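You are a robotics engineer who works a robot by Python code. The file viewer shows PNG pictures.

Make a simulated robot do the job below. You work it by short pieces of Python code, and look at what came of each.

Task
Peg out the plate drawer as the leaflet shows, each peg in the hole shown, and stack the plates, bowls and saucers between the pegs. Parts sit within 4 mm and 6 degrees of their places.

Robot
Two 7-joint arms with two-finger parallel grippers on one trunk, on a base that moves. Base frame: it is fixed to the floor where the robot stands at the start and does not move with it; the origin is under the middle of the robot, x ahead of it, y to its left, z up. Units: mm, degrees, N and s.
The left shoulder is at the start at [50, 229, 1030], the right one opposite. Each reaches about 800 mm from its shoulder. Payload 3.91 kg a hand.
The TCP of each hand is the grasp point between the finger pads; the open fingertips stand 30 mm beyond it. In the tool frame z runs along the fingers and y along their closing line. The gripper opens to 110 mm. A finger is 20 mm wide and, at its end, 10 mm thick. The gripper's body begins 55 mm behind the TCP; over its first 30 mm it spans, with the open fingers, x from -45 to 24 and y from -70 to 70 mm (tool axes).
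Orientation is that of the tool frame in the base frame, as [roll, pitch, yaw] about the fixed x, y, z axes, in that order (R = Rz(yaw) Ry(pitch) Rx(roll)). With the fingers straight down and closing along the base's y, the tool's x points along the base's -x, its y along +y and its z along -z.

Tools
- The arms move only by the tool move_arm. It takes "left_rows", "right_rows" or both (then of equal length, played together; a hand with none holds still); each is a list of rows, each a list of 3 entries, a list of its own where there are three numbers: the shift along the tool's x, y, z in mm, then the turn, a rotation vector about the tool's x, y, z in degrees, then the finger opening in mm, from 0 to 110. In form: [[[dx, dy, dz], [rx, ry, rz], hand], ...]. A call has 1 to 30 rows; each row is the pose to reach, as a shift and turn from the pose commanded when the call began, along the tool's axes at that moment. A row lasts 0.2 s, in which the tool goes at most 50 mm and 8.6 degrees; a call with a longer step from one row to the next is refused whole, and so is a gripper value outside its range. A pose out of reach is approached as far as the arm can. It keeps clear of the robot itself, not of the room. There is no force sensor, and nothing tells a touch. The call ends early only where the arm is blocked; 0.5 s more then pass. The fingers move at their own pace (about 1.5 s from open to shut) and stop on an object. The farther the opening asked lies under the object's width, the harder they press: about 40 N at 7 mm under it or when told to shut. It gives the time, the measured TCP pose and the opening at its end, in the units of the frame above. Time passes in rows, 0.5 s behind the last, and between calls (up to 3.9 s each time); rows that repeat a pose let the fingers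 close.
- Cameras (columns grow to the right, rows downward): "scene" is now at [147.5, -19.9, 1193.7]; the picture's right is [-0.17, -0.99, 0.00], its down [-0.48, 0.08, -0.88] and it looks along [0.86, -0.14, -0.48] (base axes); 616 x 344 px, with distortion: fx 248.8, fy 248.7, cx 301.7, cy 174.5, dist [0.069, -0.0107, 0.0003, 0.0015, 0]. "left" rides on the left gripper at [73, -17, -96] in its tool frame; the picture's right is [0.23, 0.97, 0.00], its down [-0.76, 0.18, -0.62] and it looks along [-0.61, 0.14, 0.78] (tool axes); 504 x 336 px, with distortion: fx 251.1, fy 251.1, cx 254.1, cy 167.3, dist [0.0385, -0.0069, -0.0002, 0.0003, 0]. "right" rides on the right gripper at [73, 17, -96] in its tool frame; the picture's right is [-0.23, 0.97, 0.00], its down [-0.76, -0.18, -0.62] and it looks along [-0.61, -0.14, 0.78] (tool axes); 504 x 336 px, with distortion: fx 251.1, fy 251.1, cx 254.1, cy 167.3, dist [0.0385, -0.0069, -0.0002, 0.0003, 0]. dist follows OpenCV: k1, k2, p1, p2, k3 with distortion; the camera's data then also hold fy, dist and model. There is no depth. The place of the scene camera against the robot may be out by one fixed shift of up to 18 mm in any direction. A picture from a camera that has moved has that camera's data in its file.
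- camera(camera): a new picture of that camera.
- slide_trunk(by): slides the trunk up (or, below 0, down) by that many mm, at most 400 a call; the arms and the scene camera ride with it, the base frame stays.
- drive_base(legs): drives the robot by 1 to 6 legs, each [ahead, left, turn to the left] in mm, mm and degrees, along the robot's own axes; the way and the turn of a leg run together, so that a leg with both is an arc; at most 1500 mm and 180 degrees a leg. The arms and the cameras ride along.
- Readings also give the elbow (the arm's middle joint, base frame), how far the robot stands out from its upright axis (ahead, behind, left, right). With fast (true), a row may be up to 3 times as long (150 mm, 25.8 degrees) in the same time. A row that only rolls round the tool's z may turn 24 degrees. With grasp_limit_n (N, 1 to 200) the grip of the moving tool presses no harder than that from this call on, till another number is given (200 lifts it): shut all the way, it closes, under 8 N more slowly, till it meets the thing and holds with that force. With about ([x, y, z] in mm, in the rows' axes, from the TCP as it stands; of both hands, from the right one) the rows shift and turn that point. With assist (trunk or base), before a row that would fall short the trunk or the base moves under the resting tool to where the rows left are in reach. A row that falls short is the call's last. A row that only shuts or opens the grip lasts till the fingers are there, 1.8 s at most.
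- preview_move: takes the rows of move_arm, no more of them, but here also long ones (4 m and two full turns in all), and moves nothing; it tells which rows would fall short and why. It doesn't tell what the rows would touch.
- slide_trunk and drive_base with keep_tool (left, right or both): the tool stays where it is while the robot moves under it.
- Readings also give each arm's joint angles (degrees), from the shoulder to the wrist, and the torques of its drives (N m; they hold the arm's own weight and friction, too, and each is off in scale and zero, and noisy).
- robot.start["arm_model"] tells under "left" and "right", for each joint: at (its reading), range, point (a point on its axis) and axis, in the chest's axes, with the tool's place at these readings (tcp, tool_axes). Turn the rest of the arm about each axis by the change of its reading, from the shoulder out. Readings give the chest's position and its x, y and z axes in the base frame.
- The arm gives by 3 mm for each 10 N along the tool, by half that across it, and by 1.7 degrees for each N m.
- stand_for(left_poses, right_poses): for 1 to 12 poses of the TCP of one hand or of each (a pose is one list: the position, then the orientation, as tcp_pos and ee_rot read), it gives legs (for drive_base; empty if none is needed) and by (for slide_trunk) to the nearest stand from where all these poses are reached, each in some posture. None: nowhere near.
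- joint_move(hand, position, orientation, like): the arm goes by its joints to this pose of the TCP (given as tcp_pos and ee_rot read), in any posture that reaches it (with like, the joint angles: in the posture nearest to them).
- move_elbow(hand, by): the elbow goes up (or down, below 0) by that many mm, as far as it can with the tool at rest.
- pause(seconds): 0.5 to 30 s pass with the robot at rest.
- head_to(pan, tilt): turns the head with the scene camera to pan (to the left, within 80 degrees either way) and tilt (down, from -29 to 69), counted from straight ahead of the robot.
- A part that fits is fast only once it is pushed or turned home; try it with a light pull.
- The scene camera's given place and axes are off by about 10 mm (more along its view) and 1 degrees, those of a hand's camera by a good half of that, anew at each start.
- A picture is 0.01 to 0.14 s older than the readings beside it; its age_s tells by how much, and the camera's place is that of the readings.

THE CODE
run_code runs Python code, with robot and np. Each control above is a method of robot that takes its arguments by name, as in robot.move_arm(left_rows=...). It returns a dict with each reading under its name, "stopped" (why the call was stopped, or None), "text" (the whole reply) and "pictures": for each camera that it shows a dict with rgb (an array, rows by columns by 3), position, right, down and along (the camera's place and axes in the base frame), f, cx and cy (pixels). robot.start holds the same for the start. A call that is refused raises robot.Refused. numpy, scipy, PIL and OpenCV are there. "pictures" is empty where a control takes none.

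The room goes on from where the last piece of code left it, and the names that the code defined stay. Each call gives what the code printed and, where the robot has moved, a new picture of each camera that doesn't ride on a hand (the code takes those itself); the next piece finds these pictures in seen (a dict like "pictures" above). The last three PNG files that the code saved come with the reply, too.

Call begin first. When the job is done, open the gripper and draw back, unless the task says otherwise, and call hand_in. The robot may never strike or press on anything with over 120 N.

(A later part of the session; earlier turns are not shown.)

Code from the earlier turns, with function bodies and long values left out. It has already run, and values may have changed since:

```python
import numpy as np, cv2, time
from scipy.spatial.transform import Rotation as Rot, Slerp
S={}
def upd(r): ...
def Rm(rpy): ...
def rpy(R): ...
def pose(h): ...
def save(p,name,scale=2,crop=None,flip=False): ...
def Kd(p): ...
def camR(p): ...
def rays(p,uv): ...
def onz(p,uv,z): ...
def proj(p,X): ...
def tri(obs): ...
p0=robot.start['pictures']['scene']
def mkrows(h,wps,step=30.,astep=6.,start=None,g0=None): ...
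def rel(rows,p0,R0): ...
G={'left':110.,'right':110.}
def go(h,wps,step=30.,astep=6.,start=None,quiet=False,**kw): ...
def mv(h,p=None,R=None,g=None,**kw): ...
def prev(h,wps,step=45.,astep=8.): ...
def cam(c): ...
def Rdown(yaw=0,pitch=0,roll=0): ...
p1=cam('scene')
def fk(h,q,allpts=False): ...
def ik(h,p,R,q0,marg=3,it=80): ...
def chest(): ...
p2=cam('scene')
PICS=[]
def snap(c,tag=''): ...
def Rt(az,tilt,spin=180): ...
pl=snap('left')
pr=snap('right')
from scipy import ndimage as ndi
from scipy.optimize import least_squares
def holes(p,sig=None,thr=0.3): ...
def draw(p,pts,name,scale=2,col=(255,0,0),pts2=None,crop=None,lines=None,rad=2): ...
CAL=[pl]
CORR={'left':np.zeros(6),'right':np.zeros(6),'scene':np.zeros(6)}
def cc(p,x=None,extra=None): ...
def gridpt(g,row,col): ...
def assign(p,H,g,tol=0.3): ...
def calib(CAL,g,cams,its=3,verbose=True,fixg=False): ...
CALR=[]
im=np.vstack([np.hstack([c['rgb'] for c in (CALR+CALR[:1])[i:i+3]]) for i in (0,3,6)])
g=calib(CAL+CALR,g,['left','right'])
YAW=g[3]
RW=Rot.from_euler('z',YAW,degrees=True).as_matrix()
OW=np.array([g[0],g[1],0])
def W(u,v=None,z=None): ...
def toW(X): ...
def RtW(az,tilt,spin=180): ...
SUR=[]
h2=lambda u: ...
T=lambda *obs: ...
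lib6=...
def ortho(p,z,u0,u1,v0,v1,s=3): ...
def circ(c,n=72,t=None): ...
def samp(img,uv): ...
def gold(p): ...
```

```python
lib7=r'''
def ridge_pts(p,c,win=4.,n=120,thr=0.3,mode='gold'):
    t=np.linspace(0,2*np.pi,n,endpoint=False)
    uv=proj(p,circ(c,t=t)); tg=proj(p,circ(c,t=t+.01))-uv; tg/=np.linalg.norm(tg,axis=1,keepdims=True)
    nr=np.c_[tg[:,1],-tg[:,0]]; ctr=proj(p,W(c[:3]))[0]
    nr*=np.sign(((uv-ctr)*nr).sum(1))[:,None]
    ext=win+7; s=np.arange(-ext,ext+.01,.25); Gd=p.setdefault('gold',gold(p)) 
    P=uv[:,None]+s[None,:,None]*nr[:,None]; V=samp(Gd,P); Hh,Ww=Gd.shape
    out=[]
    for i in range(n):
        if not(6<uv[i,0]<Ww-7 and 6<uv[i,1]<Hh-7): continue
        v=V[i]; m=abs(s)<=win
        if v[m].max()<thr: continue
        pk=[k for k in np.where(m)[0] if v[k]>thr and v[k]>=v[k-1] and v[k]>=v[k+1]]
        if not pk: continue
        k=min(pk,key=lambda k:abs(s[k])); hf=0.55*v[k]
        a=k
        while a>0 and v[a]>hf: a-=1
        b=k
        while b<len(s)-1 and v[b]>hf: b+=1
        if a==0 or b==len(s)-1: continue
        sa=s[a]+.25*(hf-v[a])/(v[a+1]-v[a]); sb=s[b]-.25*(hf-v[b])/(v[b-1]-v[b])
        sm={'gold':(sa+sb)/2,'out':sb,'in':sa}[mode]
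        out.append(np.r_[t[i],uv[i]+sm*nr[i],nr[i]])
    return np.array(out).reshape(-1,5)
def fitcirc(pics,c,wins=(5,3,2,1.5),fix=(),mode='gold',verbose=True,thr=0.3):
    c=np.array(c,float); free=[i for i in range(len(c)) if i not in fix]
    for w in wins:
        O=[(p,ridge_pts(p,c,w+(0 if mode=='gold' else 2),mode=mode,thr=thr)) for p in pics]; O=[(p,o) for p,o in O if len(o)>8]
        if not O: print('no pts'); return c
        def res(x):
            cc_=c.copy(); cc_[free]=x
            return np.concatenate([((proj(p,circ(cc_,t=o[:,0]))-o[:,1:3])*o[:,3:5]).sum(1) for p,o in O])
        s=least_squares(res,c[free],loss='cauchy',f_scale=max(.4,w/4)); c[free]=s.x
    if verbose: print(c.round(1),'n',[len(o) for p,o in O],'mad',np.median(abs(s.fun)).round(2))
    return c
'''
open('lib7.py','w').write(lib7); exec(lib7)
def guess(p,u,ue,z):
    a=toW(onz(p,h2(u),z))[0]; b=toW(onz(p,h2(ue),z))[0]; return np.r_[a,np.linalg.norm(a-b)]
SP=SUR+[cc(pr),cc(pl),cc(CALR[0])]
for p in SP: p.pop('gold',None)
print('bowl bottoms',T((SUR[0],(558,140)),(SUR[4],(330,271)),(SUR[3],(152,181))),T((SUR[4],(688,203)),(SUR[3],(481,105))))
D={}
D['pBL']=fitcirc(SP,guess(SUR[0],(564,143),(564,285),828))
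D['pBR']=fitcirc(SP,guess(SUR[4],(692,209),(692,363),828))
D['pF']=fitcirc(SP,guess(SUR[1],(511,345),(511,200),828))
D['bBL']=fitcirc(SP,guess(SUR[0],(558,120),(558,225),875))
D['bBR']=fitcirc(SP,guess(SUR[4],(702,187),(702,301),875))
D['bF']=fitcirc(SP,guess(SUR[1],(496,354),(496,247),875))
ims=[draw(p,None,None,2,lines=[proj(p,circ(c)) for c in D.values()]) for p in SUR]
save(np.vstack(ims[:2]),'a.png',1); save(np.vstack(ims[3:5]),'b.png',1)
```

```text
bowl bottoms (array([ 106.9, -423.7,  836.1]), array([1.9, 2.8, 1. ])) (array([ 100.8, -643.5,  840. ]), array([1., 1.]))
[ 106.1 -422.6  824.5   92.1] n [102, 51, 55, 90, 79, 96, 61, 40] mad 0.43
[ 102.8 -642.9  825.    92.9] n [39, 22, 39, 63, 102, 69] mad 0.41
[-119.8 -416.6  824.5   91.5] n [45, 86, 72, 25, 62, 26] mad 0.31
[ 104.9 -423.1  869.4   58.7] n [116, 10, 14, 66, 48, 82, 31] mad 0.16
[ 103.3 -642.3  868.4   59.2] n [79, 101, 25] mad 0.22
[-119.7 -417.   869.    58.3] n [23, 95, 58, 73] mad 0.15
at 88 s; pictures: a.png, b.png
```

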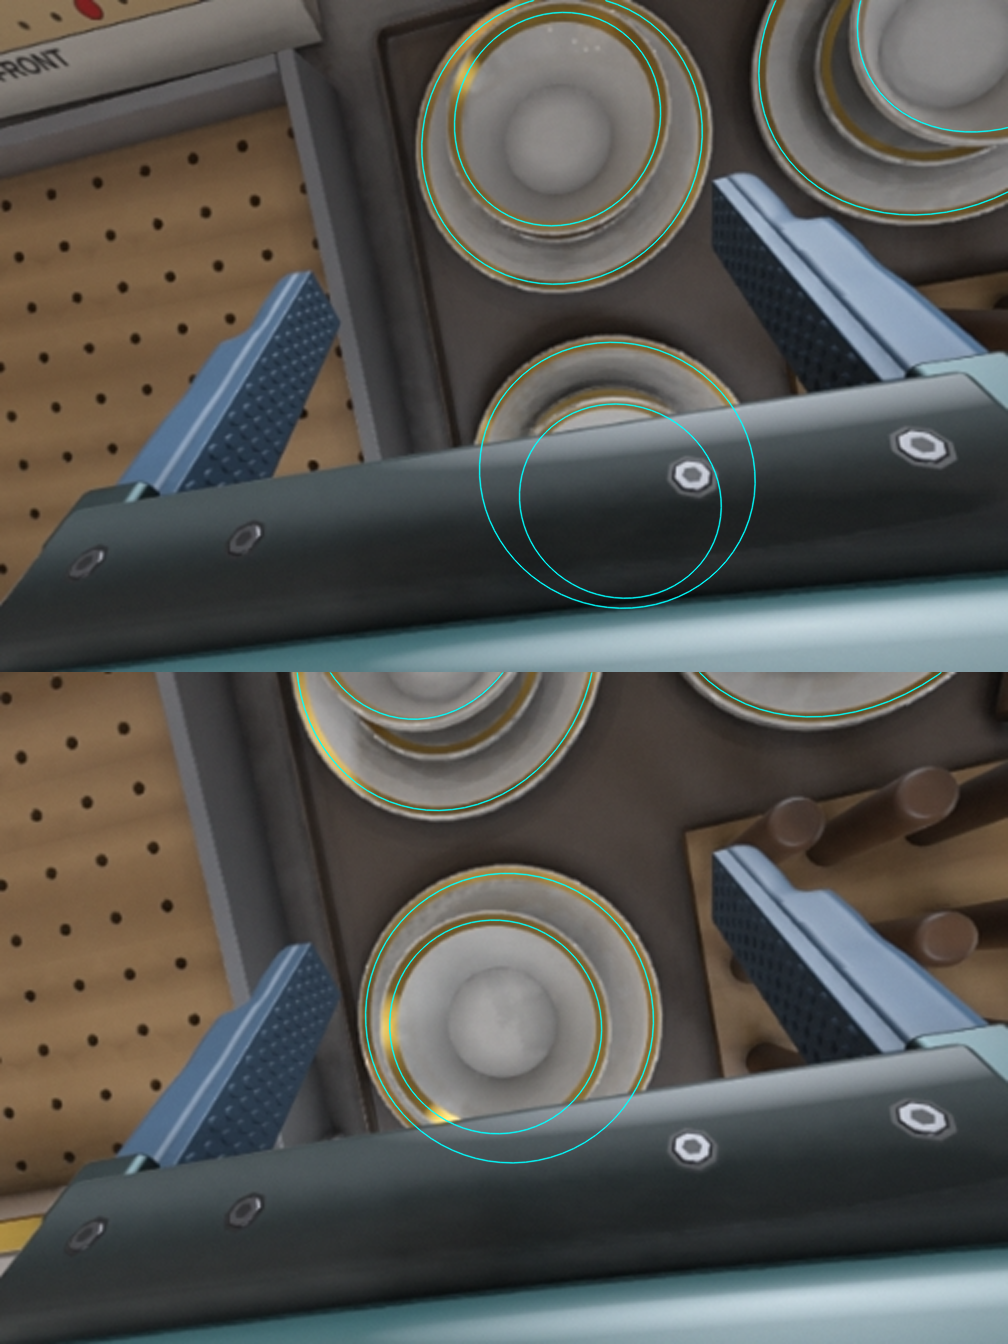

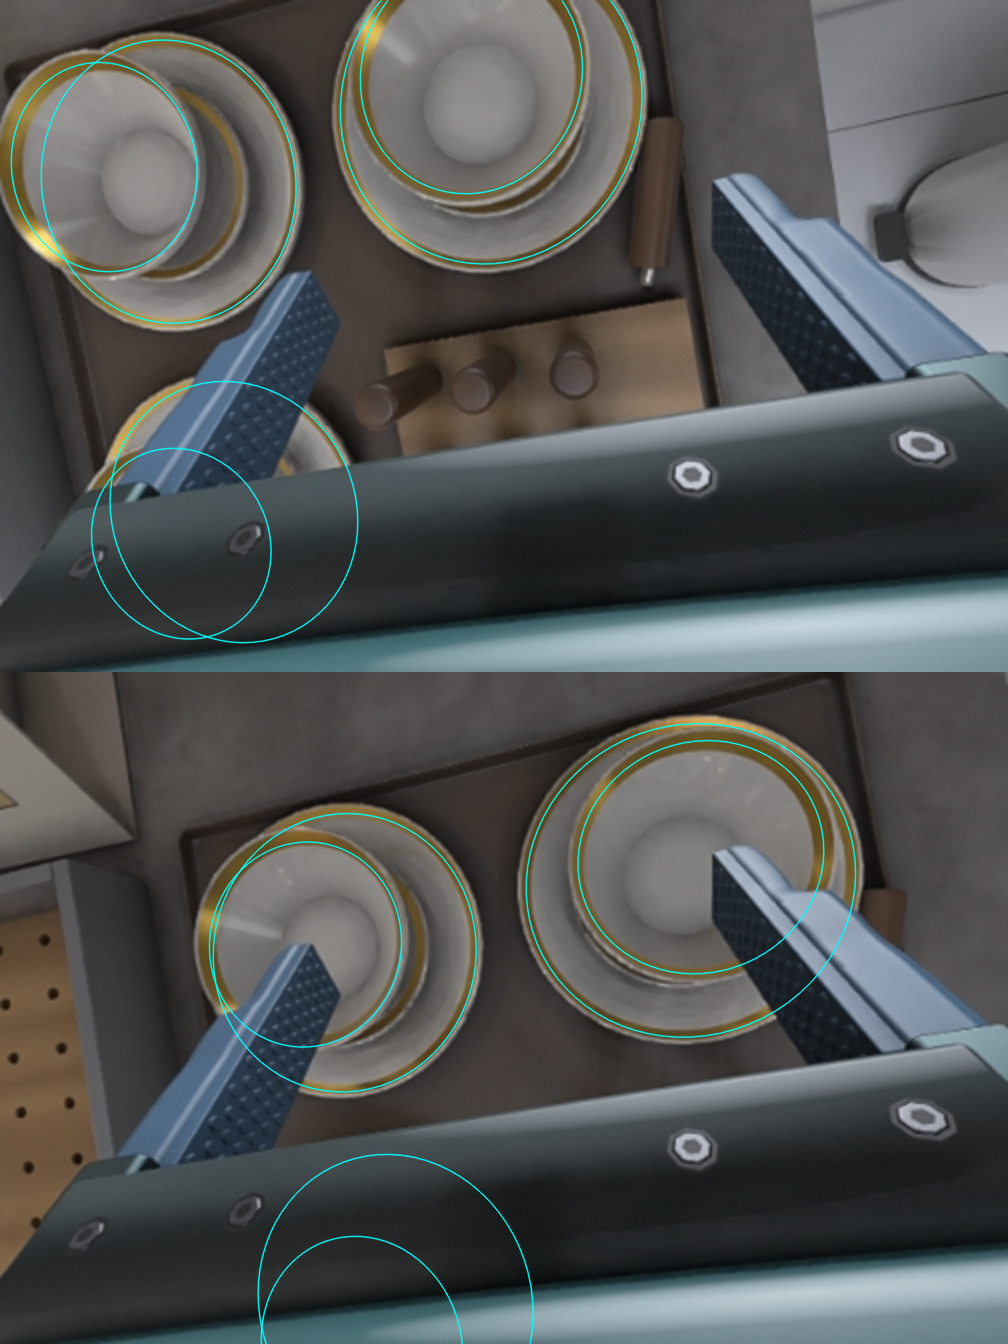

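```python
lib8=r'''
def pnp(p,k=21,thr=0.3,tol=0.3,verbose=False,prior=(3,0.6)):
    """refine camera pose of an (already corrected) picture against the hole grid"""
    H=holes(p,k,thr); x=np.zeros(6)
    for it in range(3):
        uv,r,c=assign(cc(p,x),H,g,tol if it==0 else 0.12)
        if len(uv)<6: print('pnp: few holes',len(uv)); return p
        P=gridpt(g,r,c); w=np.array([prior[0]]*3+[prior[1]]*3)
        s=least_squares(lambda x:np.r_[((proj(cc(p,x),P)-uv)/0.15).ravel(),x/w],x,loss='cauchy',f_scale=2.); x=s.x
    q=cc(p,x); q['pnp']=x; q['nh']=len(uv); q['med']=np.median(np.linalg.norm(proj(q,P)-uv,axis=1))
    if verbose: print('pnp',p['cam'],len(uv),'med %.2f'%q['med'],np.round(x,2))
    return q
'''
open('lib8.py','w').write(lib8); exec(lib8)
ps=snap('scene')
q=pnp(ps,9,0.25,tol=0.5,verbose=True,prior=(30,3))
draw(q,proj(q,gridpt(g,*np.mgrid[0:9,0:13].reshape(2,-1))),'a.png',2,rad=1)
print(toW(q['position']))
```

```text
pnp scene 91 med 0.08 [ -1.5 -18.3  36.9  -1.   -0.2  -0.1]
[-410.7 -169.6 1278.3]
at 88 s; pictures: a.png
```

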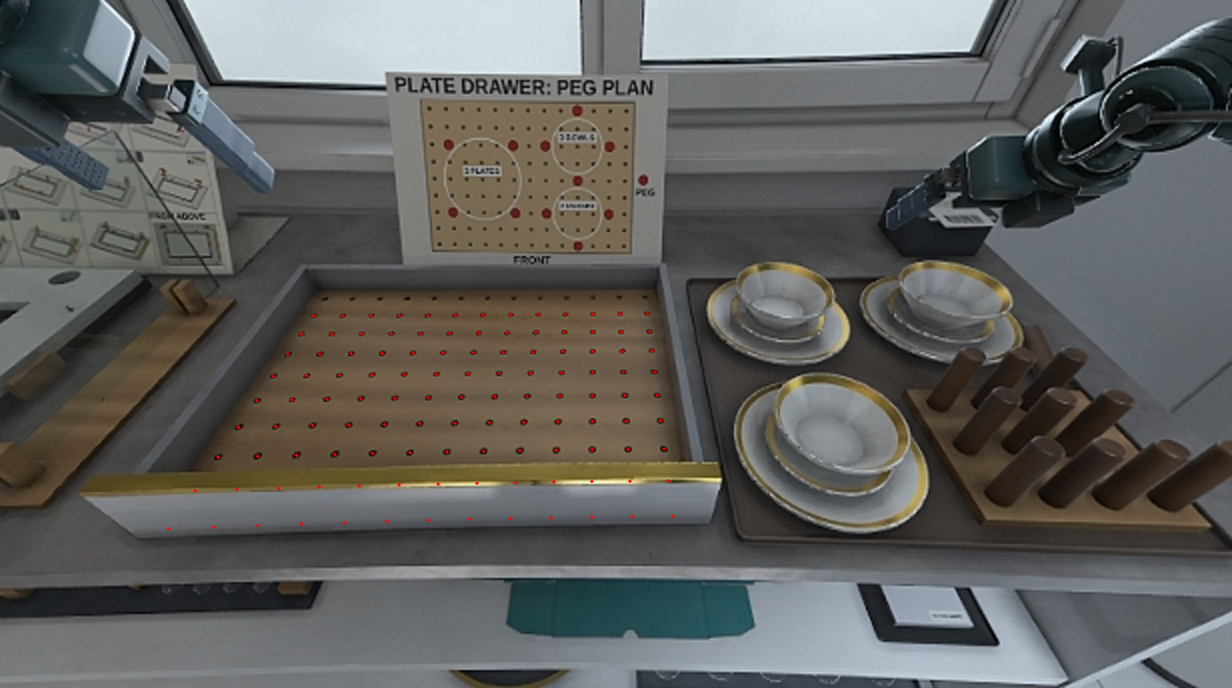

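```python
R=camR(ps); x=q['pnp'].copy(); x[:3]+=R.T@(RW@np.array([-40,0,0]))
CORR['scene']=x
q=pnp(cc(ps),9,0.25,tol=0.3,verbose=True,prior=(30,3)); CORR['scene']=x+q['pnp']; print(CORR['scene'])
qs=q
draw(q,proj(q,gridpt(g,*np.mgrid[0:9,0:13].reshape(2,-1))),'a.png',2,rad=1)
for n,u in [('counter edge',(600,565)),('counter edge R',(1000,575)),('counter edge L',(200,571)),('drawer bottom L',(137,537)),('drawer bottom R',(711,522))]:
    print(n,toW(onz(q,h2(u),800)))
print('rail R',T((qs,(720,462)),(cc(CALR[0]),(2*325,2*260)))[0])
p2c=cc(dict(p2,cam='scene')); p1c=cc(dict(p1,cam='scene'))
print('rail L front top',T((qs,(80,492)),(p1c,(238,394)),(p2c,(139,423))))
print('rail R front top',T((qs,(722,478)),(p1c,(686,366)),(p2c,(710,417))))
print('rail R back top',T((qs,(718,462)),(p1c,(681,359)),(p2c,(706,403))))
print('wall BR',T((qs,(666,263)),(SUR[0],(293,49)),(SUR[4],(68,186)),(cc(pl),(878,62))))
print('counter FR',T((p1c,(1086,408)),(cc(dict(p0,cam='scene')),(984,360))))
print('glass top far',T((qs,(111,130)),(p1c,(216,168)),(p2c,(150,108))))
print('leaflet TL',T((qs,(385,72)),(p1c,(414,124))),'TR',T((qs,(668,72)),(p1c,(626,124))))
print('leaflet bottom R',T((SUR[0],(320,41)),(SUR[4],(135,165))))
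```

```text
pnp scene 97 med 0.09 [ 0.1 -0.6  0.1 -0.1 -0.   0. ]
[-0.7  7.9  7.3 -1.  -0.2 -0.1]
counter edge [[-238.9 -168.3  800. ]]
counter edge R [[-245.6 -535.5  800. ]]
counter edge L [[-233.   202.5  800. ]]
drawer bottom L [[-197.4  280.4  800. ]]
drawer bottom R [[-196.4 -281.8  800. ]]
rail R [-155.5 -283.5  845.2]
rail L front top (array([-200.7,  271.2,  887.8]), array([0.5, 0.4, 0.3]))
rail R front top (array([-193.9, -281.2,  876. ]), array([0.3, 0.3, 0.2]))
rail R back top (array([-174. , -280.6,  873.4]), array([0.9, 0.8, 0.5]))
wall BR (array([ 193.2, -271.8,  856.9]), array([0.1, 1.8, 1.6, 0.3]))
counter FR (array([-254.9, -822.3,  805.2]), array([0.6, 0.5]))
glass top far (array([ 203.7,  417.8, 1038.8]), array([0.6, 0.9, 0.8]))
leaflet TL (array([ 360. ,  133.5, 1069.3]), array([0.2, 0.1])) TR (array([ 470. , -289.5, 1040.6]), array([1.2, 0.9]))
leaflet bottom R (array([ 228.9, -267.3,  799.1]), array([1.4, 1.4]))
at 88 s; pictures: a.png
```

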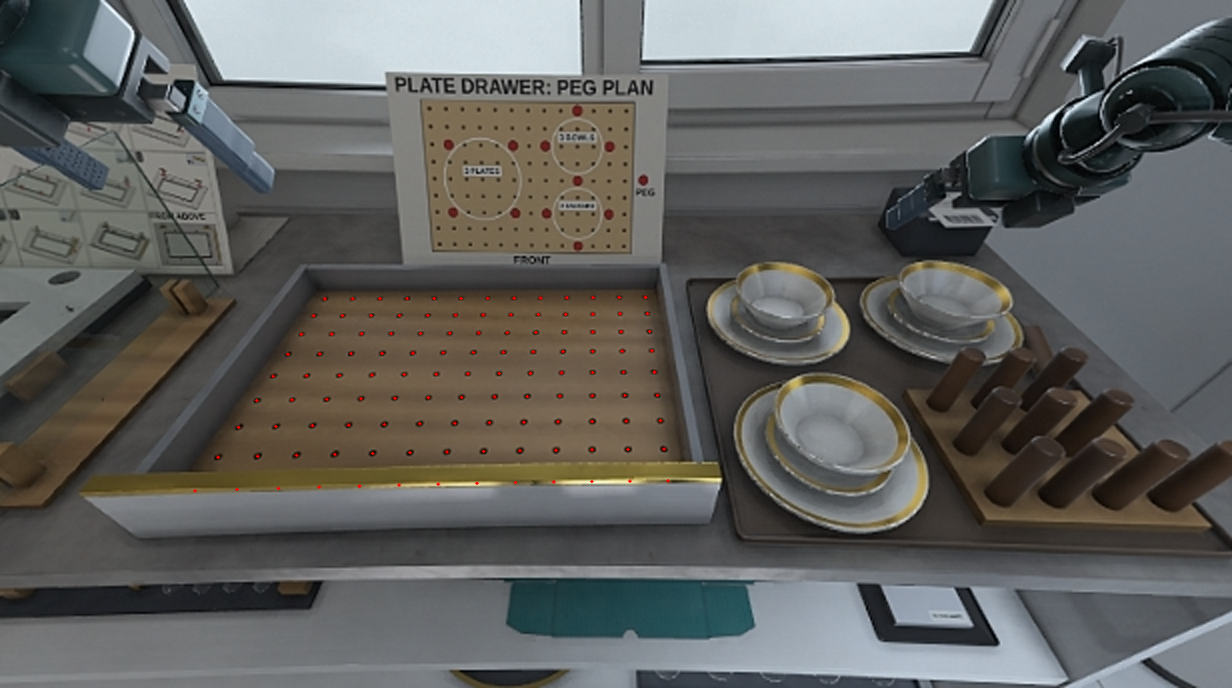

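```python
TARG=[(0,9),(2,11),(2,7),(4,9),(6,11),(6,7),(8,9),(2,5),(2,1),(6,5),(6,1)]
RACK=[(-175,-570),(-175,-620),(-175,-670),(-175,-720),(-115,-570),(-115,-620),(-115,-670),(-55,-570),(-55,-620),(-55,-670)]
def reach(h,pW,Rw,base,cz=1150,q0=None,marg=4):
    # base=(u,v,heading rel. W)
    C=Rot.from_euler('z',YAW+base[2],degrees=True).as_matrix(); c=W(base[0],base[1],cz)
    q0=q0 if q0 is not None else [110,30,-115,80,-90,60,0]
    best=None
    for j7 in (q0[6],-110,110):
        qq=list(q0); qq[6]=j7
        q,e=ik(h,C.T@(W(pW)-c),C.T@Rw,qq,marg)
        if best is None or e<best[1]: best=(q,e)
        if e<0.5: break
    return best
def azto(h,pW,base):
    a=np.radians(base[2]); s=-1 if h=='right' else 1
    sh=np.array(base[:2])+50*np.array([np.cos(a),np.sin(a)])+s*229*np.array([-np.sin(a),np.cos(a)])
    d=np.array(pW[:2])-sh; return np.degrees(np.arctan2(d[1],d[0]))
for base in [(-500,-60,0),(-500,0,0)]:
  for tilt in (25,):
    print(base,tilt)
    for (r_,c_) in TARG:
        P=[(4-r_)*40,(6-c_)*40,890]; az=azto('right',P,base)
        q,e=reach('right',P,RtW(az,tilt,0),base); q2,e2=reach('right',np.add(P,[0,0,110]),RtW(az,tilt,0),base)
        print((r_,c_),round(az),q.round(0),round(e,1),round(e2,1))
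    for P in [RACK[0],RACK[3],RACK[9]]:
        P=list(P)+[890]
        for az in (0,-45,-90):
            q,e=reach('right',P,RtW(az,tilt,0),base); print(P,az,q.round(0),round(e,1))
```

```text
(-500, -60, 0) 25
(0, 9) 15 [  92.    9. -115.   55.  -88.   50. -146.] 0.0 0.0
(2, 11) 10 [ 103.   27. -126.   88. -100.   46. -121.] 0.0 0.1
(2, 7) 25 [  98.    6. -120.   73.  -93.   46. -132.] 0.0 0.1
(4, 9) 21 [ 108.   20. -129.  103. -108.   43. -107.] 0.1 0.0
(6, 11) 14 [ 114.   35. -136.  126. -124.   49.  -89.] 0.1 0.0
(6, 7) 34 [ 113.    7. -130.  112. -112.   40.  -98.] 0.0 0.0
(8, 9) 30 [ 115.   19. -135.  135. -131.   49.  -79.] 0.1 0.0
(2, 5) 32 [  94.   -6. -116.   59.  -88.   49. -143.] 0.0 0.0
(2, 1) 43 [  75.  -19.  -84.   38. -117.   56. -157.] 72.3 59.0
(6, 5) 42 [ 111.   -5. -128.  100. -102.   37. -108.] 0.2 0.1
(6, 1) 53 [  78.  -19.  -95.   65. -114.   64. -142.] 10.8 5.2
[-175, -570, 890] 0 [  53.  110.  -81.  117.  -96.   37. -168.] 0.3
[-175, -570, 890] -45 [ 122.  111. -133.  123. -128.   75. -114.] 0.0
[-175, -570, 890] -90 [ 125.   93. -141.  117. -122.   88.  -61.] 0.1
[-175, -720, 890] 0 [ 122.  110. -124.   84.  -89.   62.  154.] 0.0
[-175, -720, 890] -45 [ 121.  110. -126.   95. -116.   64. -142.] 0.0
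[-175, -720, 890] -90 [ 123.   98. -134.   92. -120.   78.  -89.] 0.0
[-55, -670, 890] 0 [ 109.   87. -127.   77.  -79.   48.  166.] 0.1
[-55, -670, 890] -45 [ 114.   83. -134.   85. -107.   55. -125.] 0.0
[-55, -670, 890] -90 [ 110.   70. -135.   76. -103.   69.  -79.] 0.0
(-500, 0, 0) 25
(0, 9) 10 [  94.   17. -117.   61.  -90.   49. -141.] 0.2 0.3
(2, 11) 3 [ 104.   34. -127.   90. -102.   46. -120.] 0.0 0.1
(2, 7) 20 [ 100.   14. -122.   81.  -96.   45. -127.] 0.2 0.0
(4, 9) 14 [ 109.   29. -131.  108. -111.   45. -104.] 0.0 0.0
(6, 11) 4 [ 115.   46. -139.  128. -125.   52.  -90.] 0.1 0.0
(6, 7) 27 [ 113.   17. -132.  119. -118.   43.  -93.] 0.2 0.3
(8, 9) 21 [ 106.   39. -129.  140. -133.   61.  -86.] 0.6 11.8
(2, 5) 27 [  97.    3. -119.   70.  -92.   47. -135.] 0.0 0.2
(2, 1) 39 [  77.  -19.  -84.   37. -114.   60. -159.] 19.4 15.1
(6, 5) 36 [ 113.    4. -130.  109. -110.   39. -100.] 0.0 0.0
(6, 1) 49 [ 105.  -18. -122.   80.  -89.   40. -127.] 0.0 0.0
[-175, -570, 890] 0 [ 142.  125. -131.  105. -110.   77.  168.] 0.1
[-175, -570, 890] -45 [ 121.  112. -128.  113. -124.   71. -126.] 0.0
[-175, -570, 890] -90 [ 124.   98. -137.  109. -123.   86.  -73.] 0.0
[-175, -720, 890] 0 [ 124.  103. -130.   65.  -78.   61.  140.] 0.0
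[-175, -720, 890] -45 [ 122.  105. -128.   80. -108.   59. -154.] 0.0
[-175, -720, 890] -90 [ 121.   94. -135.   77. -114.   71.  -99.] 0.0
[-55, -670, 890] 0 [ 105.   81. -128.   60.  -62.   49.  148.] 0.0
[-55, -670, 890] -45 [ 110.   81. -132.   71.  -97.   50. -139.] 0.0
[-55, -670, 890] -90 [ 106.   69. -134.   63.  -98.   65.  -91.] 0.0
at 88 s; pictures: none, as the robot has not moved
```

```python
def baseW():
    x,y,h=S['robot x, y, heading']; w=toW([x,y,0]); return np.array([w[0],w[1],h-YAW])
def drive_to(u,v,hd=0,**kw):
    b=baseW(); a=np.radians(b[2]); d=np.array([u,v])-b[:2]
    leg=[float(d[0]*np.cos(a)+d[1]*np.sin(a)),float(-d[0]*np.sin(a)+d[1]*np.cos(a)),float(hd-b[2])]
    r=upd(robot.drive_base(legs=[leg],**kw)); print('base',baseW(),r['stopped']); return r
def mvW(h,p=None,R=None,g=None,**kw): return mv(h,None if p is None else W(p),R,g,**kw)
def tcpW(h): return toW(pose(h)[0])
mvW('right',[-150,-600,1080],RtW(-30,25,180))
mvW('left',[-190,130,1110],RtW(0,25,180))
drive_to(-589,-30,0)
drive_to(-505,-30,0)
print(S['stands out'],toW(S['left_elbow']),toW(S['right_elbow']),S['right_joint angles'],S['left_joint angles'])
pl=cc(snap('left')); pl2=pnp(pl,verbose=True); save(pl,'a.png',2)
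```

```text
right at [ 758.1 -424.3 1080.3] [-179.6, -25.4, -23.2] w 110.2 err [-1.  -3.4  0.3] 0.61 t 89.4
left at [ 636.   301.5 1107.5] [179.9, -25.2, 7.0] w 110.0 err [ 1.5  2.  -2.5] 0.35 t 90.6
base [-587.1  -31.9   -0.1] None
base [-516.9  -30.5    0.1] stopped in leg 1: the robot was blocked (the scanner: something stands in the base's way); the commanded pose is now the measured one
[494.0, 295.0, 590.0, 594.0] [-379.4  494.3 1182.1] [-403.4 -559.2 1193.6] [131.3, 79.0, -116.9, 112.1, -99.8, 87.3, 59.9] [105.3, 76.4, -78.4, 128.0, -90.6, 93.5, 52.3]
pnp left 62 med 0.09 [-0.5 -0.8 -0.5 -0.1 -0.   0.1]
at 97 s; pictures: scene, a.png
```

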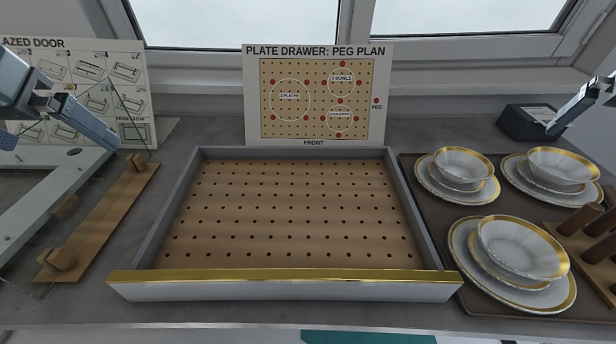

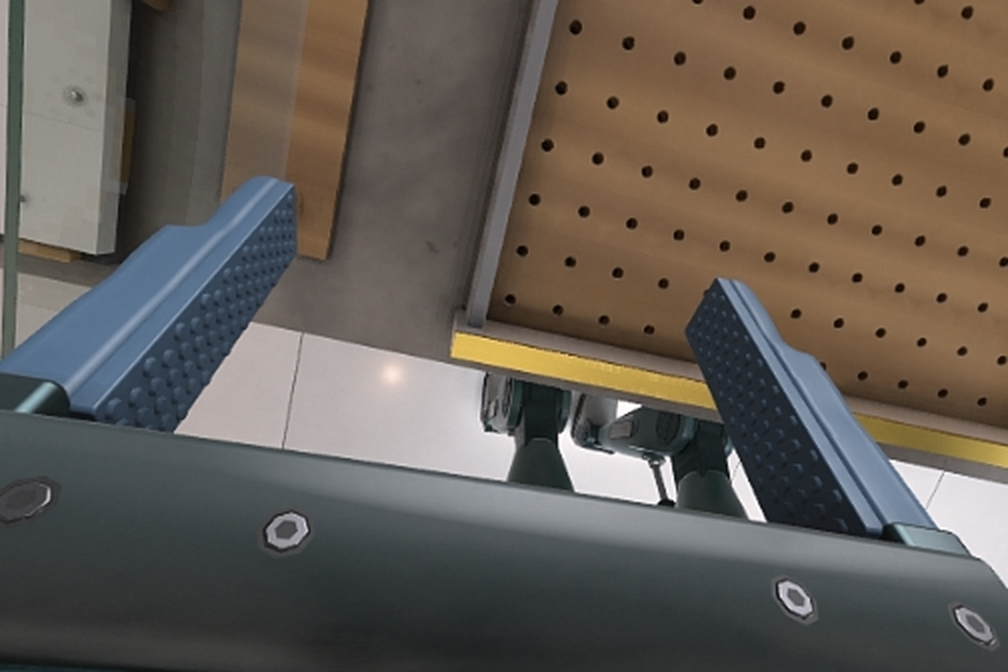

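```python
go('right',[(W(-130,-560,1060),RtW(-60,25,90),None),(W(-130,-540,1000),RtW(-90,25,0),None)],astep=8)
print(S['right_joint angles'],toW(S['right_elbow']))
a1=cc(snap('right')); save(a1,'a.png',2,flip=True)
mvW('right',[-175,-570,940],RtW(-90,25,0),44)
a2=cc(snap('right')); save(a2,'b.png',2,flip=True)
print(S['right_joint angles'],toW(S['right_elbow']))
```

```text
right at [ 773.9 -357.4 1000.5] [180.0, 24.9, 96.8] w 110.2 err [1.9 1.6 0.5] 0.16 t 100.6
[118.9, 82.3, -118.6, 107.4, -109.3, 98.9, -67.7] [-410.5 -560.1 1176.6]
right at [ 729.7 -393.4  939.9] [180.0, 25.0, 96.8] w 44.4 err [-1.1  0.6 -0.1] 0.12 t 101.7
[113.5, 93.3, -120.8, 111.8, -117.4, 92.1, -70.1] [-462.9 -566.4 1147.4]
at 102 s; pictures: scene, a.png, b.png
```

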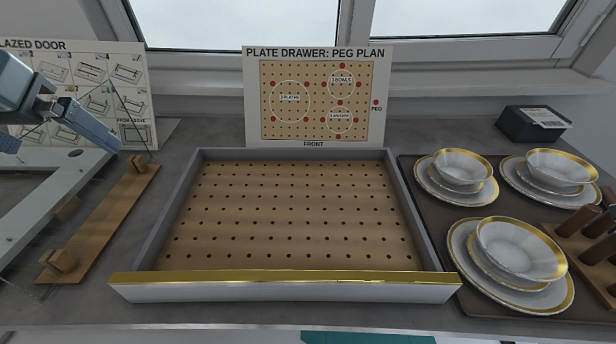

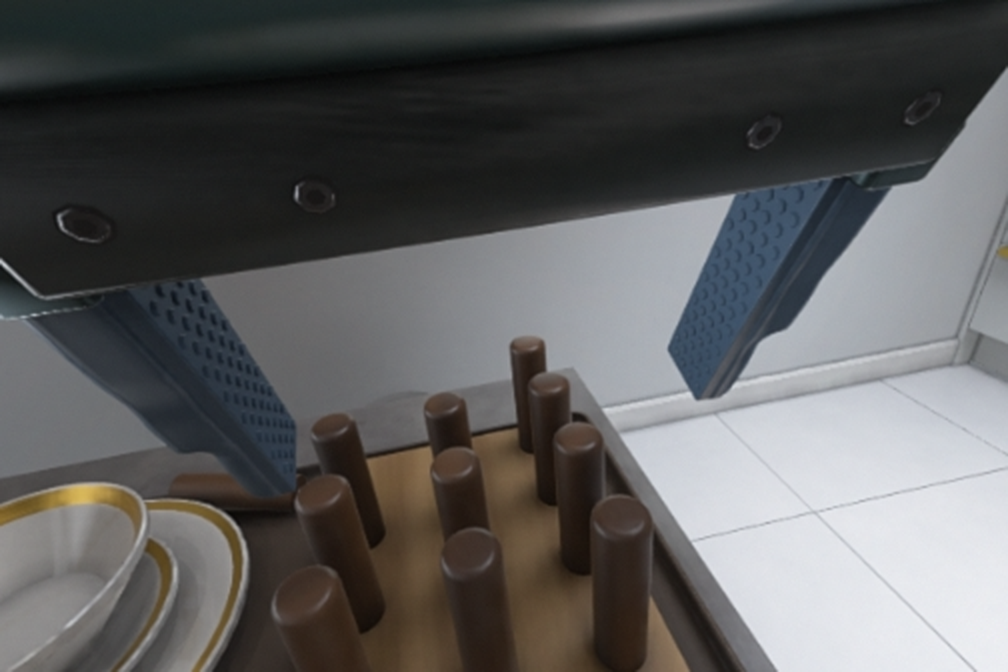

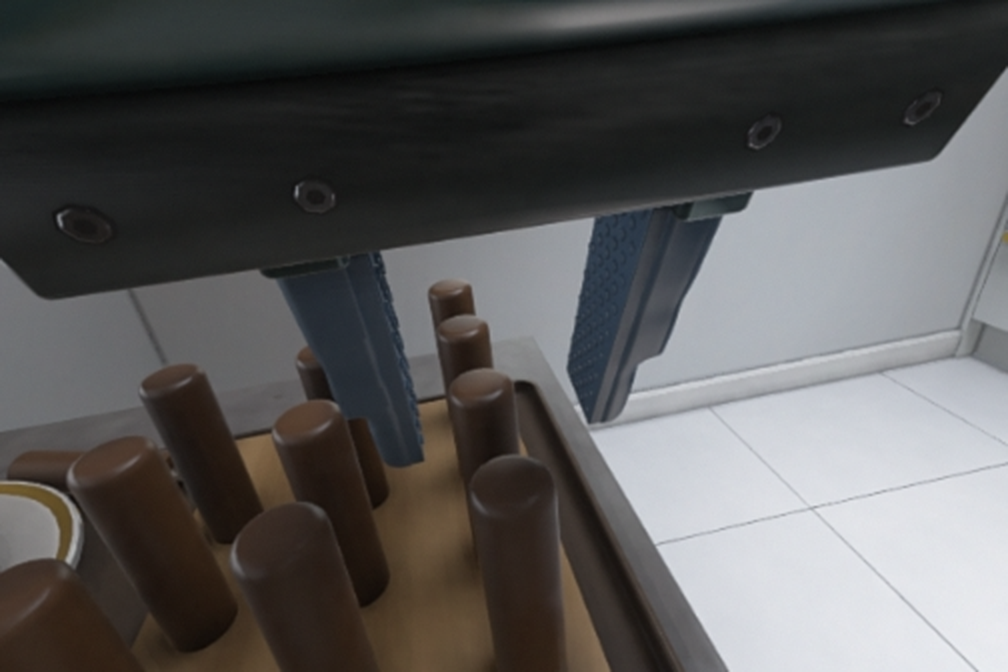

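```python
fl=lambda u:(1007-u[0],671-u[1])
tops2={(0,0):(424,415),(0,1):(518,403),(0,2):(618,386),(0,3):(724,372),(1,0):(404,302),(1,1):(497,285),(1,2):(596,266),(2,0):(381,186),(2,1):(475,164),(2,2):(575,140)}
topsa1={(0,0):(621,516),(0,1):(578,437),(0,2):(549,383),(0,3):(527,344),(1,0):(470,550),(1,1):(455,462),(1,2):(443,404),(2,0):(305,594),(2,1):(321,491),(2,2):(332,425)}
topsa2={(0,0):(512,481),(0,1):(481,384),(0,2):(463,325),(0,3):(450,288),(1,0):(279,539),(1,1):(305,421),(2,1):(109,461),(2,2):(170,378)}
PT={}
for k in tops2:
    obs=[(SUR[2],tops2[k]),(a1,fl(topsa1[k]))]+([(a2,fl(topsa2[k]))] if k in topsa2 else [])
    PT[k]=T(*obs)[0]; print(k,T(*obs))
lib9=r'''
def pegmodel(p,top,bot,R):
    """silhouette lines and end circles of a cylinder (base-frame points)"""
    top=np.array(top,float);bot=np.array(bot,float); a=(top-bot)/np.linalg.norm(top-bot)
    d=np.array(p['position'])-bot; d=d-a*(d@a); L=np.linalg.norm(d); e1=d/L; e2=np.cross(a,e1)
    c=R/L; s=np.sqrt(1-c*c); out=[]
    for sg in(1,-1):
        o=R*(c*e1+sg*s*e2); out.append(bot+o+np.linspace(0,1,21)[:,None]*(top-bot))
    t=np.linspace(-np.arccos(c),np.arccos(c),21)[:,None]; out.append(bot+R*(np.cos(t)*e1+np.sin(t)*e2))
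    t=np.linspace(0,2*np.pi,41)[:,None]; out.append(top+R*(np.cos(t)*e1+np.sin(t)*e2))
    return out
def peglines(p,top,bot,R): return [proj(p,x) for x in pegmodel(p,top,bot,R)]
'''
open('lib9.py','w').write(lib9); exec(lib9)
for n,p in (('a',a1),('b',a2),('c',SUR[2])):
    L=[]
    for k,t in PT.items(): L+=peglines(p,W(t[0],t[1],897),W(t[0],t[1],817),12)
    im=draw(p,None,None,3,lines=L,crop=(140,0,504,230) if n!='c' else (150,30,400,230)); save(im,n+'.png',1,flip=n!='c')
```

```text
(0, 0) (array([-175. , -568.9,  898. ]), array([1.1, 0.6, 1.9]))
(0, 1) (array([-176.3, -619. ,  898.3]), array([0.3, 0.6, 1.1]))
(0, 2) (array([-177.1, -669.3,  898.3]), array([1.2, 0.8, 1.4]))
(0, 3) (array([-178.1, -719.1,  897.7]), array([0.4, 0.4, 0.6]))
(1, 0) (array([-114.5, -570.5,  897.2]), array([0.3, 0.9, 1. ]))
(1, 1) (array([-115.5, -620.1,  898.3]), array([0.2, 0.7, 0.9]))
(1, 2) (array([-116.2, -669.9,  897.7]), array([0.1, 0.1]))
(2, 0) (array([ -54.1, -571. ,  896.9]), array([0.1, 0.2]))
(2, 1) (array([ -54.9, -621. ,  898.3]), array([0.1, 0.7, 1.2]))
(2, 2) (array([ -56. , -670.9,  898.9]), array([0.6, 0.6, 0.3]))
at 102 s; pictures: a.png, b.png, c.png
```

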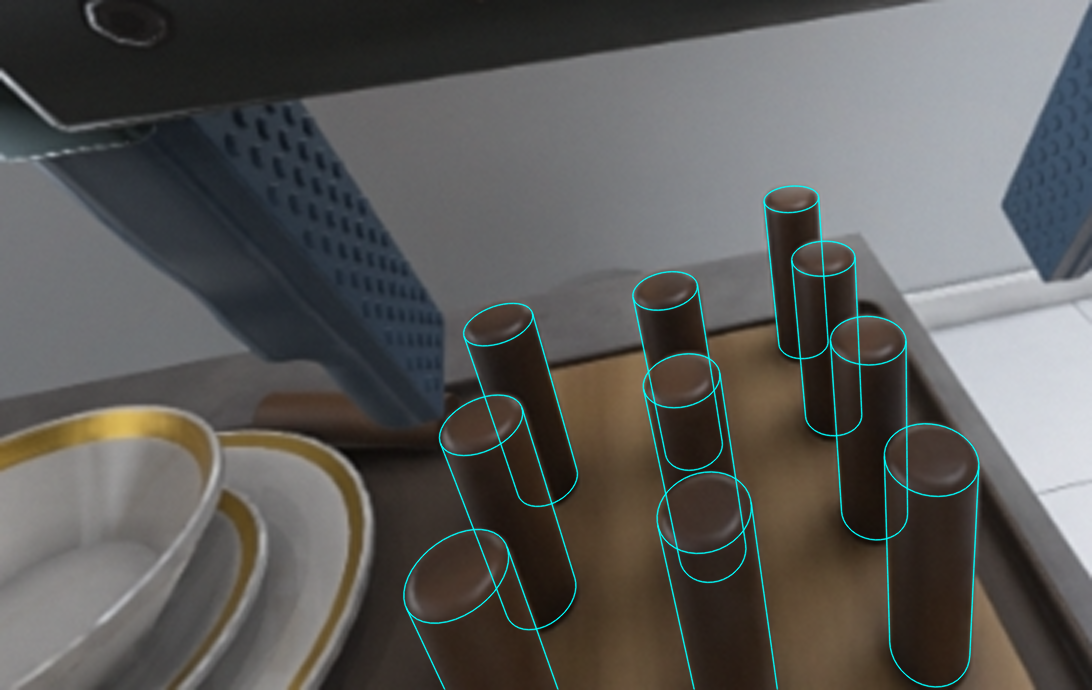

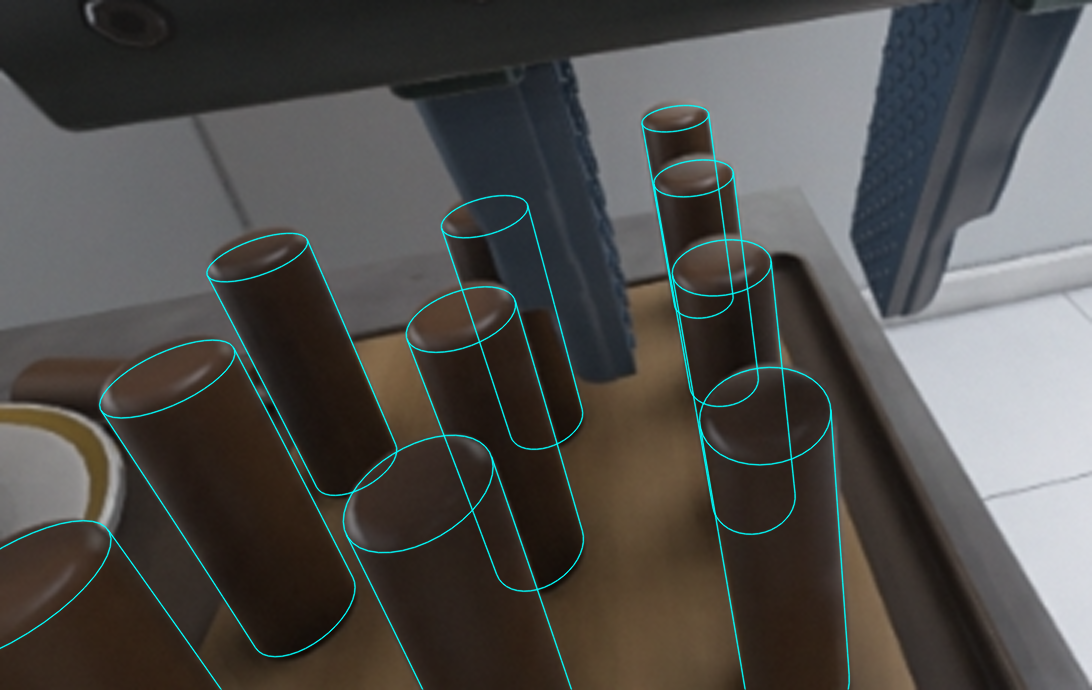

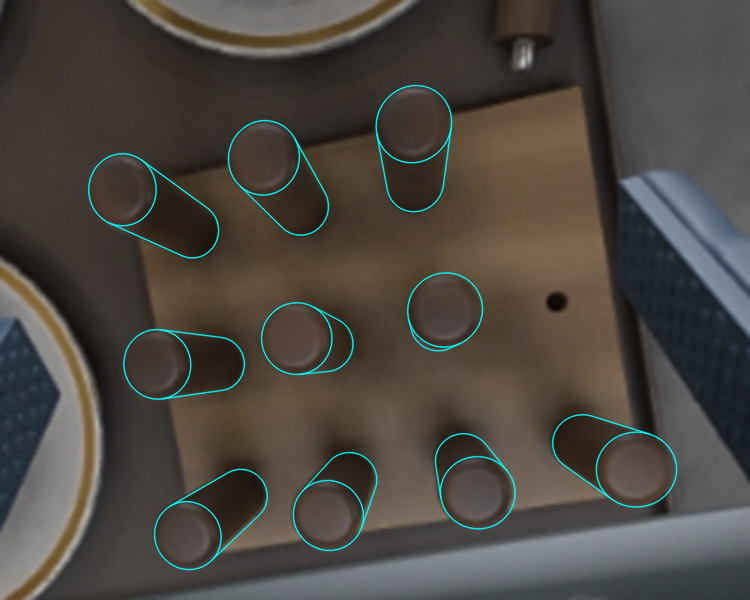

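```python
ks=list(PT); A=np.array([[1,k[0],k[1]] for k in ks]); co=np.linalg.lstsq(A,np.array([PT[k][:2] for k in ks]),rcond=None)[0]; print(co)
def rackpt(k): return np.array([1,k[0],k[1]])@co
def dmv(h,d=(0,0,0),g=None,dR=None,**kw):
    p,R=pose(h); return mv(h,p+RW@np.array(d,float),R if dR is None else dR@R,g,**kw)
def grip(h,w,**kw):
    r=upd(robot.move_arm(**{h+'_rows':[[[0,0,0],[0,0,0],float(w)]]},**kw)); G[h]=w; return S[h+'_grip_width']
def wait(t=0.5): return upd(robot.pause(seconds=t))
RP=RtW(-90,25,0); k=(0,0)
mvW('right',[*rackpt(k),925],RP,44)
mvW('right',[*rackpt(k),882],RP,44,step=15)
print(tcpW('right'))
b1=cc(snap('right')); 
L=peglines(b1,W(*rackpt(k),898),W(*rackpt(k),818),12)
save(draw(b1,None,None,2,lines=L),'a.png',1,flip=True)
```

```text
[[-175.1 -569.2]
 [  60.6   -0.9]
 [  -1.   -50. ]]
right at [ 732.3 -395.8  925.4] [-179.9, 25.0, 96.8] w 44.4 err [ 1.7 -2.6  0.4] 0.12 t 102.3
right at [ 728.8 -394.1  880.7] [-179.9, 25.0, 96.8] w 44.4 err [-1.8 -0.9 -1.3] 0.12 t 103.3
[-177.  -569.9  880.7]
at 103 s; pictures: scene, a.png
```

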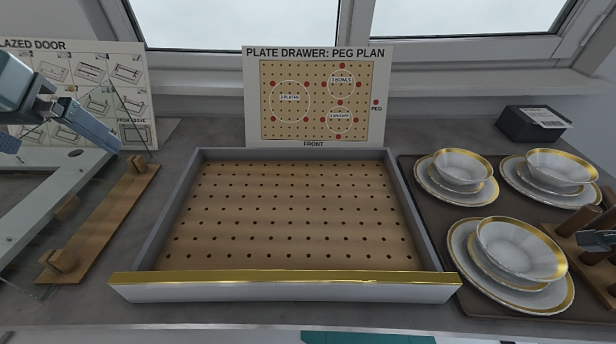

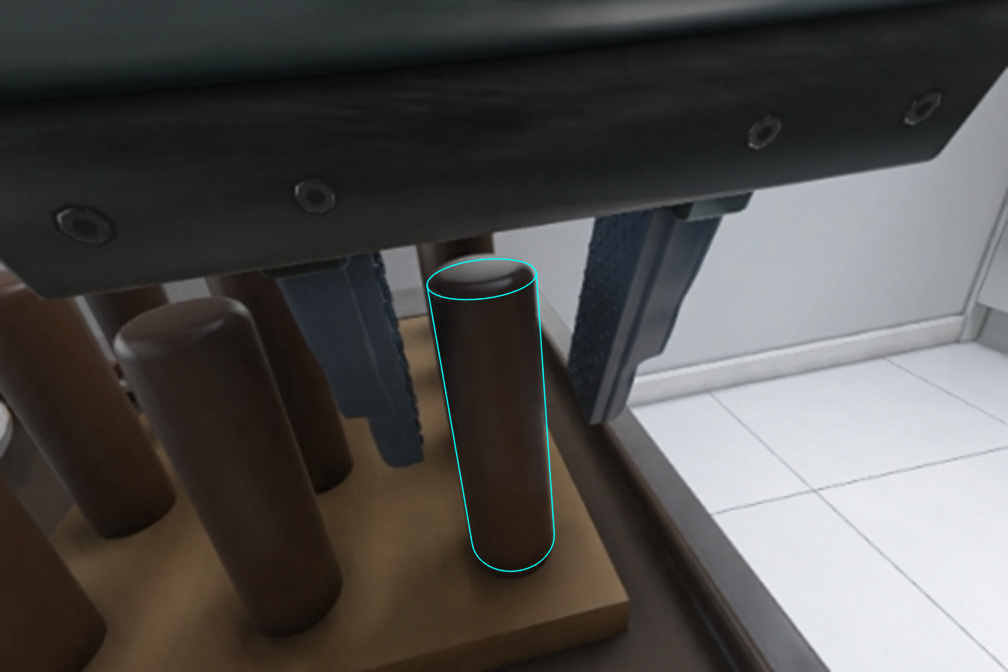

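```python
MOUNT={}
for h in ('left','right'):
    ps_=[p for p in PICS if p['cam']==h]
    pos=np.array([p['R'].T@(p['position']-p['tcp']) for p in ps_]); Rs=Rot.from_matrix([p['R'].T@camR(p) for p in ps_])
    print(h,len(ps_),pos.mean(0),pos.std(0),np.degrees((Rs*Rs.mean().inv()).magnitude()).mean())
    Rn=Rs.mean().as_matrix(); x=CORR[h]
    MOUNT[h]=(np.median(pos,0)+Rn@x[:3], Rn@Rot.from_rotvec(np.radians(x[3:])).as_matrix()); print(MOUNT[h][0])
lib10=r'''
def intool(p):
    q=dict(p); q['position']=MOUNT[p['cam']][0]; q['right'],q['down'],q['along']=MOUNT[p['cam']][1].T; return q
def toolpose(p):
    """tool pose implied by (corrected or pnp) camera pose"""
    m,Rm_=MOUNT[p['cam']]; R=camR(p)@Rm_.T; return np.array(p['position'])-R@m,R
def edgefind(p,uv,nr,win,sig=0.8):
    if 'sm' not in p: p['sm']=[ndi.gaussian_filter(np.sqrt(p['rgb'][...,i].astype(np.float32)+4),sig) for i in range(3)]
    s=np.arange(-win-.5,win+.51,.25); P=uv[:,None]+s[None,:,None]*nr[:,None]
    Gr=np.sqrt(sum(((samp(c,P+.5*nr[:,None])-samp(c,P-.5*nr[:,None])))**2 for c in p['sm']))
    k=Gr.argmax(1); i=np.arange(len(k)); ok=(k>0)&(k<len(s)-1); gm=Gr[i,k]
    w=np.clip(Gr-0.7*gm[:,None],0,None)*(abs(s[None]-s[k][:,None])<1.6); so=(w*s).sum(1)/(w.sum(1)+1e-9)
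    Hh,Ww=p['sm'][0].shape
    ok&=(uv[:,0]>4)&(uv[:,0]<Ww-5)&(uv[:,1]>4)&(uv[:,1]<Hh-5)
    return so,gm,ok
def edgefit(pics,model,x0,prior,wins=(4,2.5,1.5),gmin=0.25,verbose=False):
    """model(p,x)-> list of polylines (3D)"""
    x=np.array(x0,float); x0=x.copy(); prior=np.array(prior,float)
    for w in wins:
        O=[]
        for p in pics:
            Ls=[proj(p,L) for L in model(p,x)]; uv=np.vstack(Ls); tg=np.vstack([np.gradient(L,axis=0) for L in Ls])
            tg/=np.linalg.norm(tg,axis=1,keepdims=True)+1e-9; nr=np.c_[tg[:,1],-tg[:,0]]
            so,gm,ok=edgefind(p,uv,nr,w); ok&=gm>gmin
            O.append((p,uv+so[:,None]*nr,nr,ok,np.minimum(gm/0.6,1)))
        def res(x):
            return np.concatenate([(((proj(p,np.vstack(model(p,x)))-e)*nr).sum(1)*wt/0.35)[ok] for p,e,nr,ok,wt in O]+[(x-x0)/prior])
        s=least_squares(res,x,loss='cauchy',f_scale=1.5,x_scale=np.minimum(prior,1)); x=s.x
    info=dict(n=[int(o[3].sum()) for o in O],mad=float(np.median(abs(s.fun[:-len(x)]))*0.35) if len(s.fun)>len(x) else 9,pts=[o[1][o[3]] for o in O],sd=np.sqrt(np.diag(np.linalg.pinv(s.jac.T@s.jac))))
    if verbose: print(np.round(x,2),info['n'],'mad %.2f'%info['mad'],'sd',np.round(info['sd'],2))
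    return x,info
def pegT(x,tilt=25):
    """peg in tool frame. x=(a,c,h,ta,tc): a forward, c along tool y, h top above the TCP, tilts deg. returns top,bot"""
    t=np.radians(tilt); up=np.array([-np.sin(t),0,-np.cos(t)]); fw=np.array([-np.cos(t),0,np.sin(t)]); y=np.array([0,1.,0])
    ax=up+fw*np.tan(np.radians(x[3]))+y*np.tan(np.radians(x[4])); ax/=np.linalg.norm(ax)
    c=fw*x[0]+y*x[1]; return c+ax*x[2], c+ax*(x[2]-80)
'''
open('lib10.py','w').write(lib10); exec(lib10)
print(RP.T@np.array([0,0,1.]), RP.T@RW@np.array([0,-1,0.]),RP.T@RW@np.array([1,0,0.]))
def m_free(p,x):
    top,bot=pegT(x); L=pegmodel(p,top,bot,12)
    return [L[0][1:-2],L[1][1:-2],L[2]]
bt=intool(b1)
x,info=edgefit([bt],m_free,[0,0,17,0,0],[2,3,1.5,.3,.3],wins=(7,4,2,1.5),verbose=True)
save(draw(bt,info['pts'][0],None,4,lines=peglines(bt,*pegT(x),12),crop=(190,20,330,230),rad=1),'a.png',1,flip=True)
```

```text
left 12 [ 72.7 -17.3 -96.5] [0.4 0.9 0.8] 0.11744476424019146
[ 68.5 -15.2 -89.2]
right 18 [ 71.8  16.8 -95.4] [1.5 1.1 1.1] 0.10457163303713064
[ 68.1  17.2 -95.6]
[-0.4  0.  -0.9] [-0.9 -0.   0.4] [-0.  1.  0.]
[ 2.4  2.9 14.   0.1  0.1] [56] mad 0.11 sd [0.4 0.1 0.5 0.3 0.1]
at 103 s; pictures: a.png
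```

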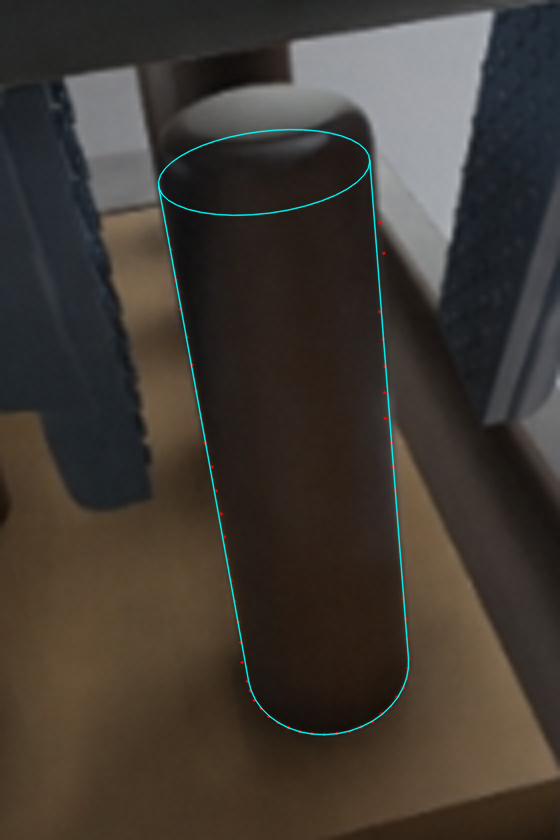

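```python
lib10=lib10.replace("np.sqrt(p['rgb'][...,i].astype(np.float32)+4)","p['rgb'][...,i].astype(np.float32)/16")
open('lib10.py','w').write(lib10); exec(lib10)
def topsil(p,top,bot):
    a=(top-bot)/np.linalg.norm(top-bot); d=np.array(p['position'])-top; d/=np.linalg.norm(d); sn=d@a; cs=np.sqrt(1-sn*sn)
    e1=(d-a*sn)/cs; e2=np.cross(a,e1); t=np.radians(np.linspace(130,230,15))[:,None]; rf=3.
    rad=np.cos(t)*e1+np.sin(t)*e2; ph=np.arctan2(-(rad@d),sn)[:,None]
    return top-a*rf+(12-rf)*rad+rf*(np.cos(ph)*rad+np.sin(ph)*a)
def m_free(p,x):
    top,bot=pegT(x); L=pegmodel(p,top,bot,12)
    return [L[0][1:-2],L[1][1:-2],L[2],topsil(p,top,bot)]
def pegfree(p,show=None):
    bt=intool(p); bt.pop('sm',None)
    x,info=edgefit([bt],m_free,[0,0,16,0,0],[2,3,2,.2,.3],wins=(7,4,2,1.5),verbose=True)
    if show: save(draw(bt,info['pts'][0],None,4,lines=[proj(bt,l) for l in m_free(bt,x)],crop=(190,20,330,230),rad=1),show,1,flip=True)
    return x
x=pegfree(b1,'a.png')
dmv('right',[x[1],0,0])
for i in range(8):
    b=snap('right'); tp=toW(toolpose(cc(b))[0]); print(S['time'],tcpW('right'),tp,S['chest position'],end=' '); pegfree(b); wait(0.7)
```

```text
[ 1.9  3.  14.7  0.1  0.1] [64] mad 0.13 sd [0.3 0.1 0.2 0.2 0.1]
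right at [ 730.9 -392.1  881.2] [-179.9, 24.9, 96.8] w 44.4 err [-0.9  1.7  0.5] 0.1 t 103.8
103.8 [-174.7 -568.1  881.2] [-175.9 -566.9  879.9] [328.5, 104.3, 1156.6] [ 1.   1.9 15.  -0.7  1. ] [62] mad 0.21 sd [0.7 0.1 0.2 0.5 0.1]
104.5 [-174.7 -568.2  881.3] [-175.9 -566.9  879.9] [328.4, 104.3, 1156.6] [ 1.5  1.8 14.7 -0.3  1. ] [63] mad 0.21 sd [0.7 0.1 0.2 0.5 0.1]
105.2 [-174.7 -568.2  881.3] [-175.9 -566.9  880. ] [328.4, 104.3, 1156.6] [ 0.6  1.8 14.9 -1.   1. ] [61] mad 0.19 sd [0.6 0.1 0.2 0.5 0.1]
105.9 [-174.7 -568.2  881.3] [-176.  -566.9  880. ] [328.4, 104.3, 1156.6] [ 1.   1.8 14.8 -0.7  1. ] [60] mad 0.18 sd [0.7 0.1 0.2 0.5 0.1]
106.6 [-174.7 -568.2  881.3] [-175.9 -566.9  880. ] [328.4, 104.3, 1156.6] [ 0.6  1.8 14.9 -1.   1. ] [61] mad 0.21 sd [0.6 0.1 0.2 0.5 0.1]
107.3 [-174.7 -568.2  881.3] [-176.  -566.9  880. ] [328.4, 104.3, 1156.6] [ 0.6  1.8 14.9 -1.   1. ] [63] mad 0.17 sd [0.6 0.1 0.2 0.5 0.1]
108.0 [-174.7 -568.2  881.3] [-176.  -566.9  880. ] [328.4, 104.3, 1156.6] [ 0.9  1.8 14.8 -0.7  1. ] [60] mad 0.18 sd [0.7 0.1 0.2 0.5 0.1]
108.7 [-174.7 -568.2  881.3] [-176.  -566.9  880. ] [328.4, 104.3, 1156.6] [ 1.5  1.8 14.6 -0.3  1. ] [61] mad 0.20 sd [0.7 0.1 0.2 0.5 0.1]
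at 109 s; pictures: scene, a.png
```

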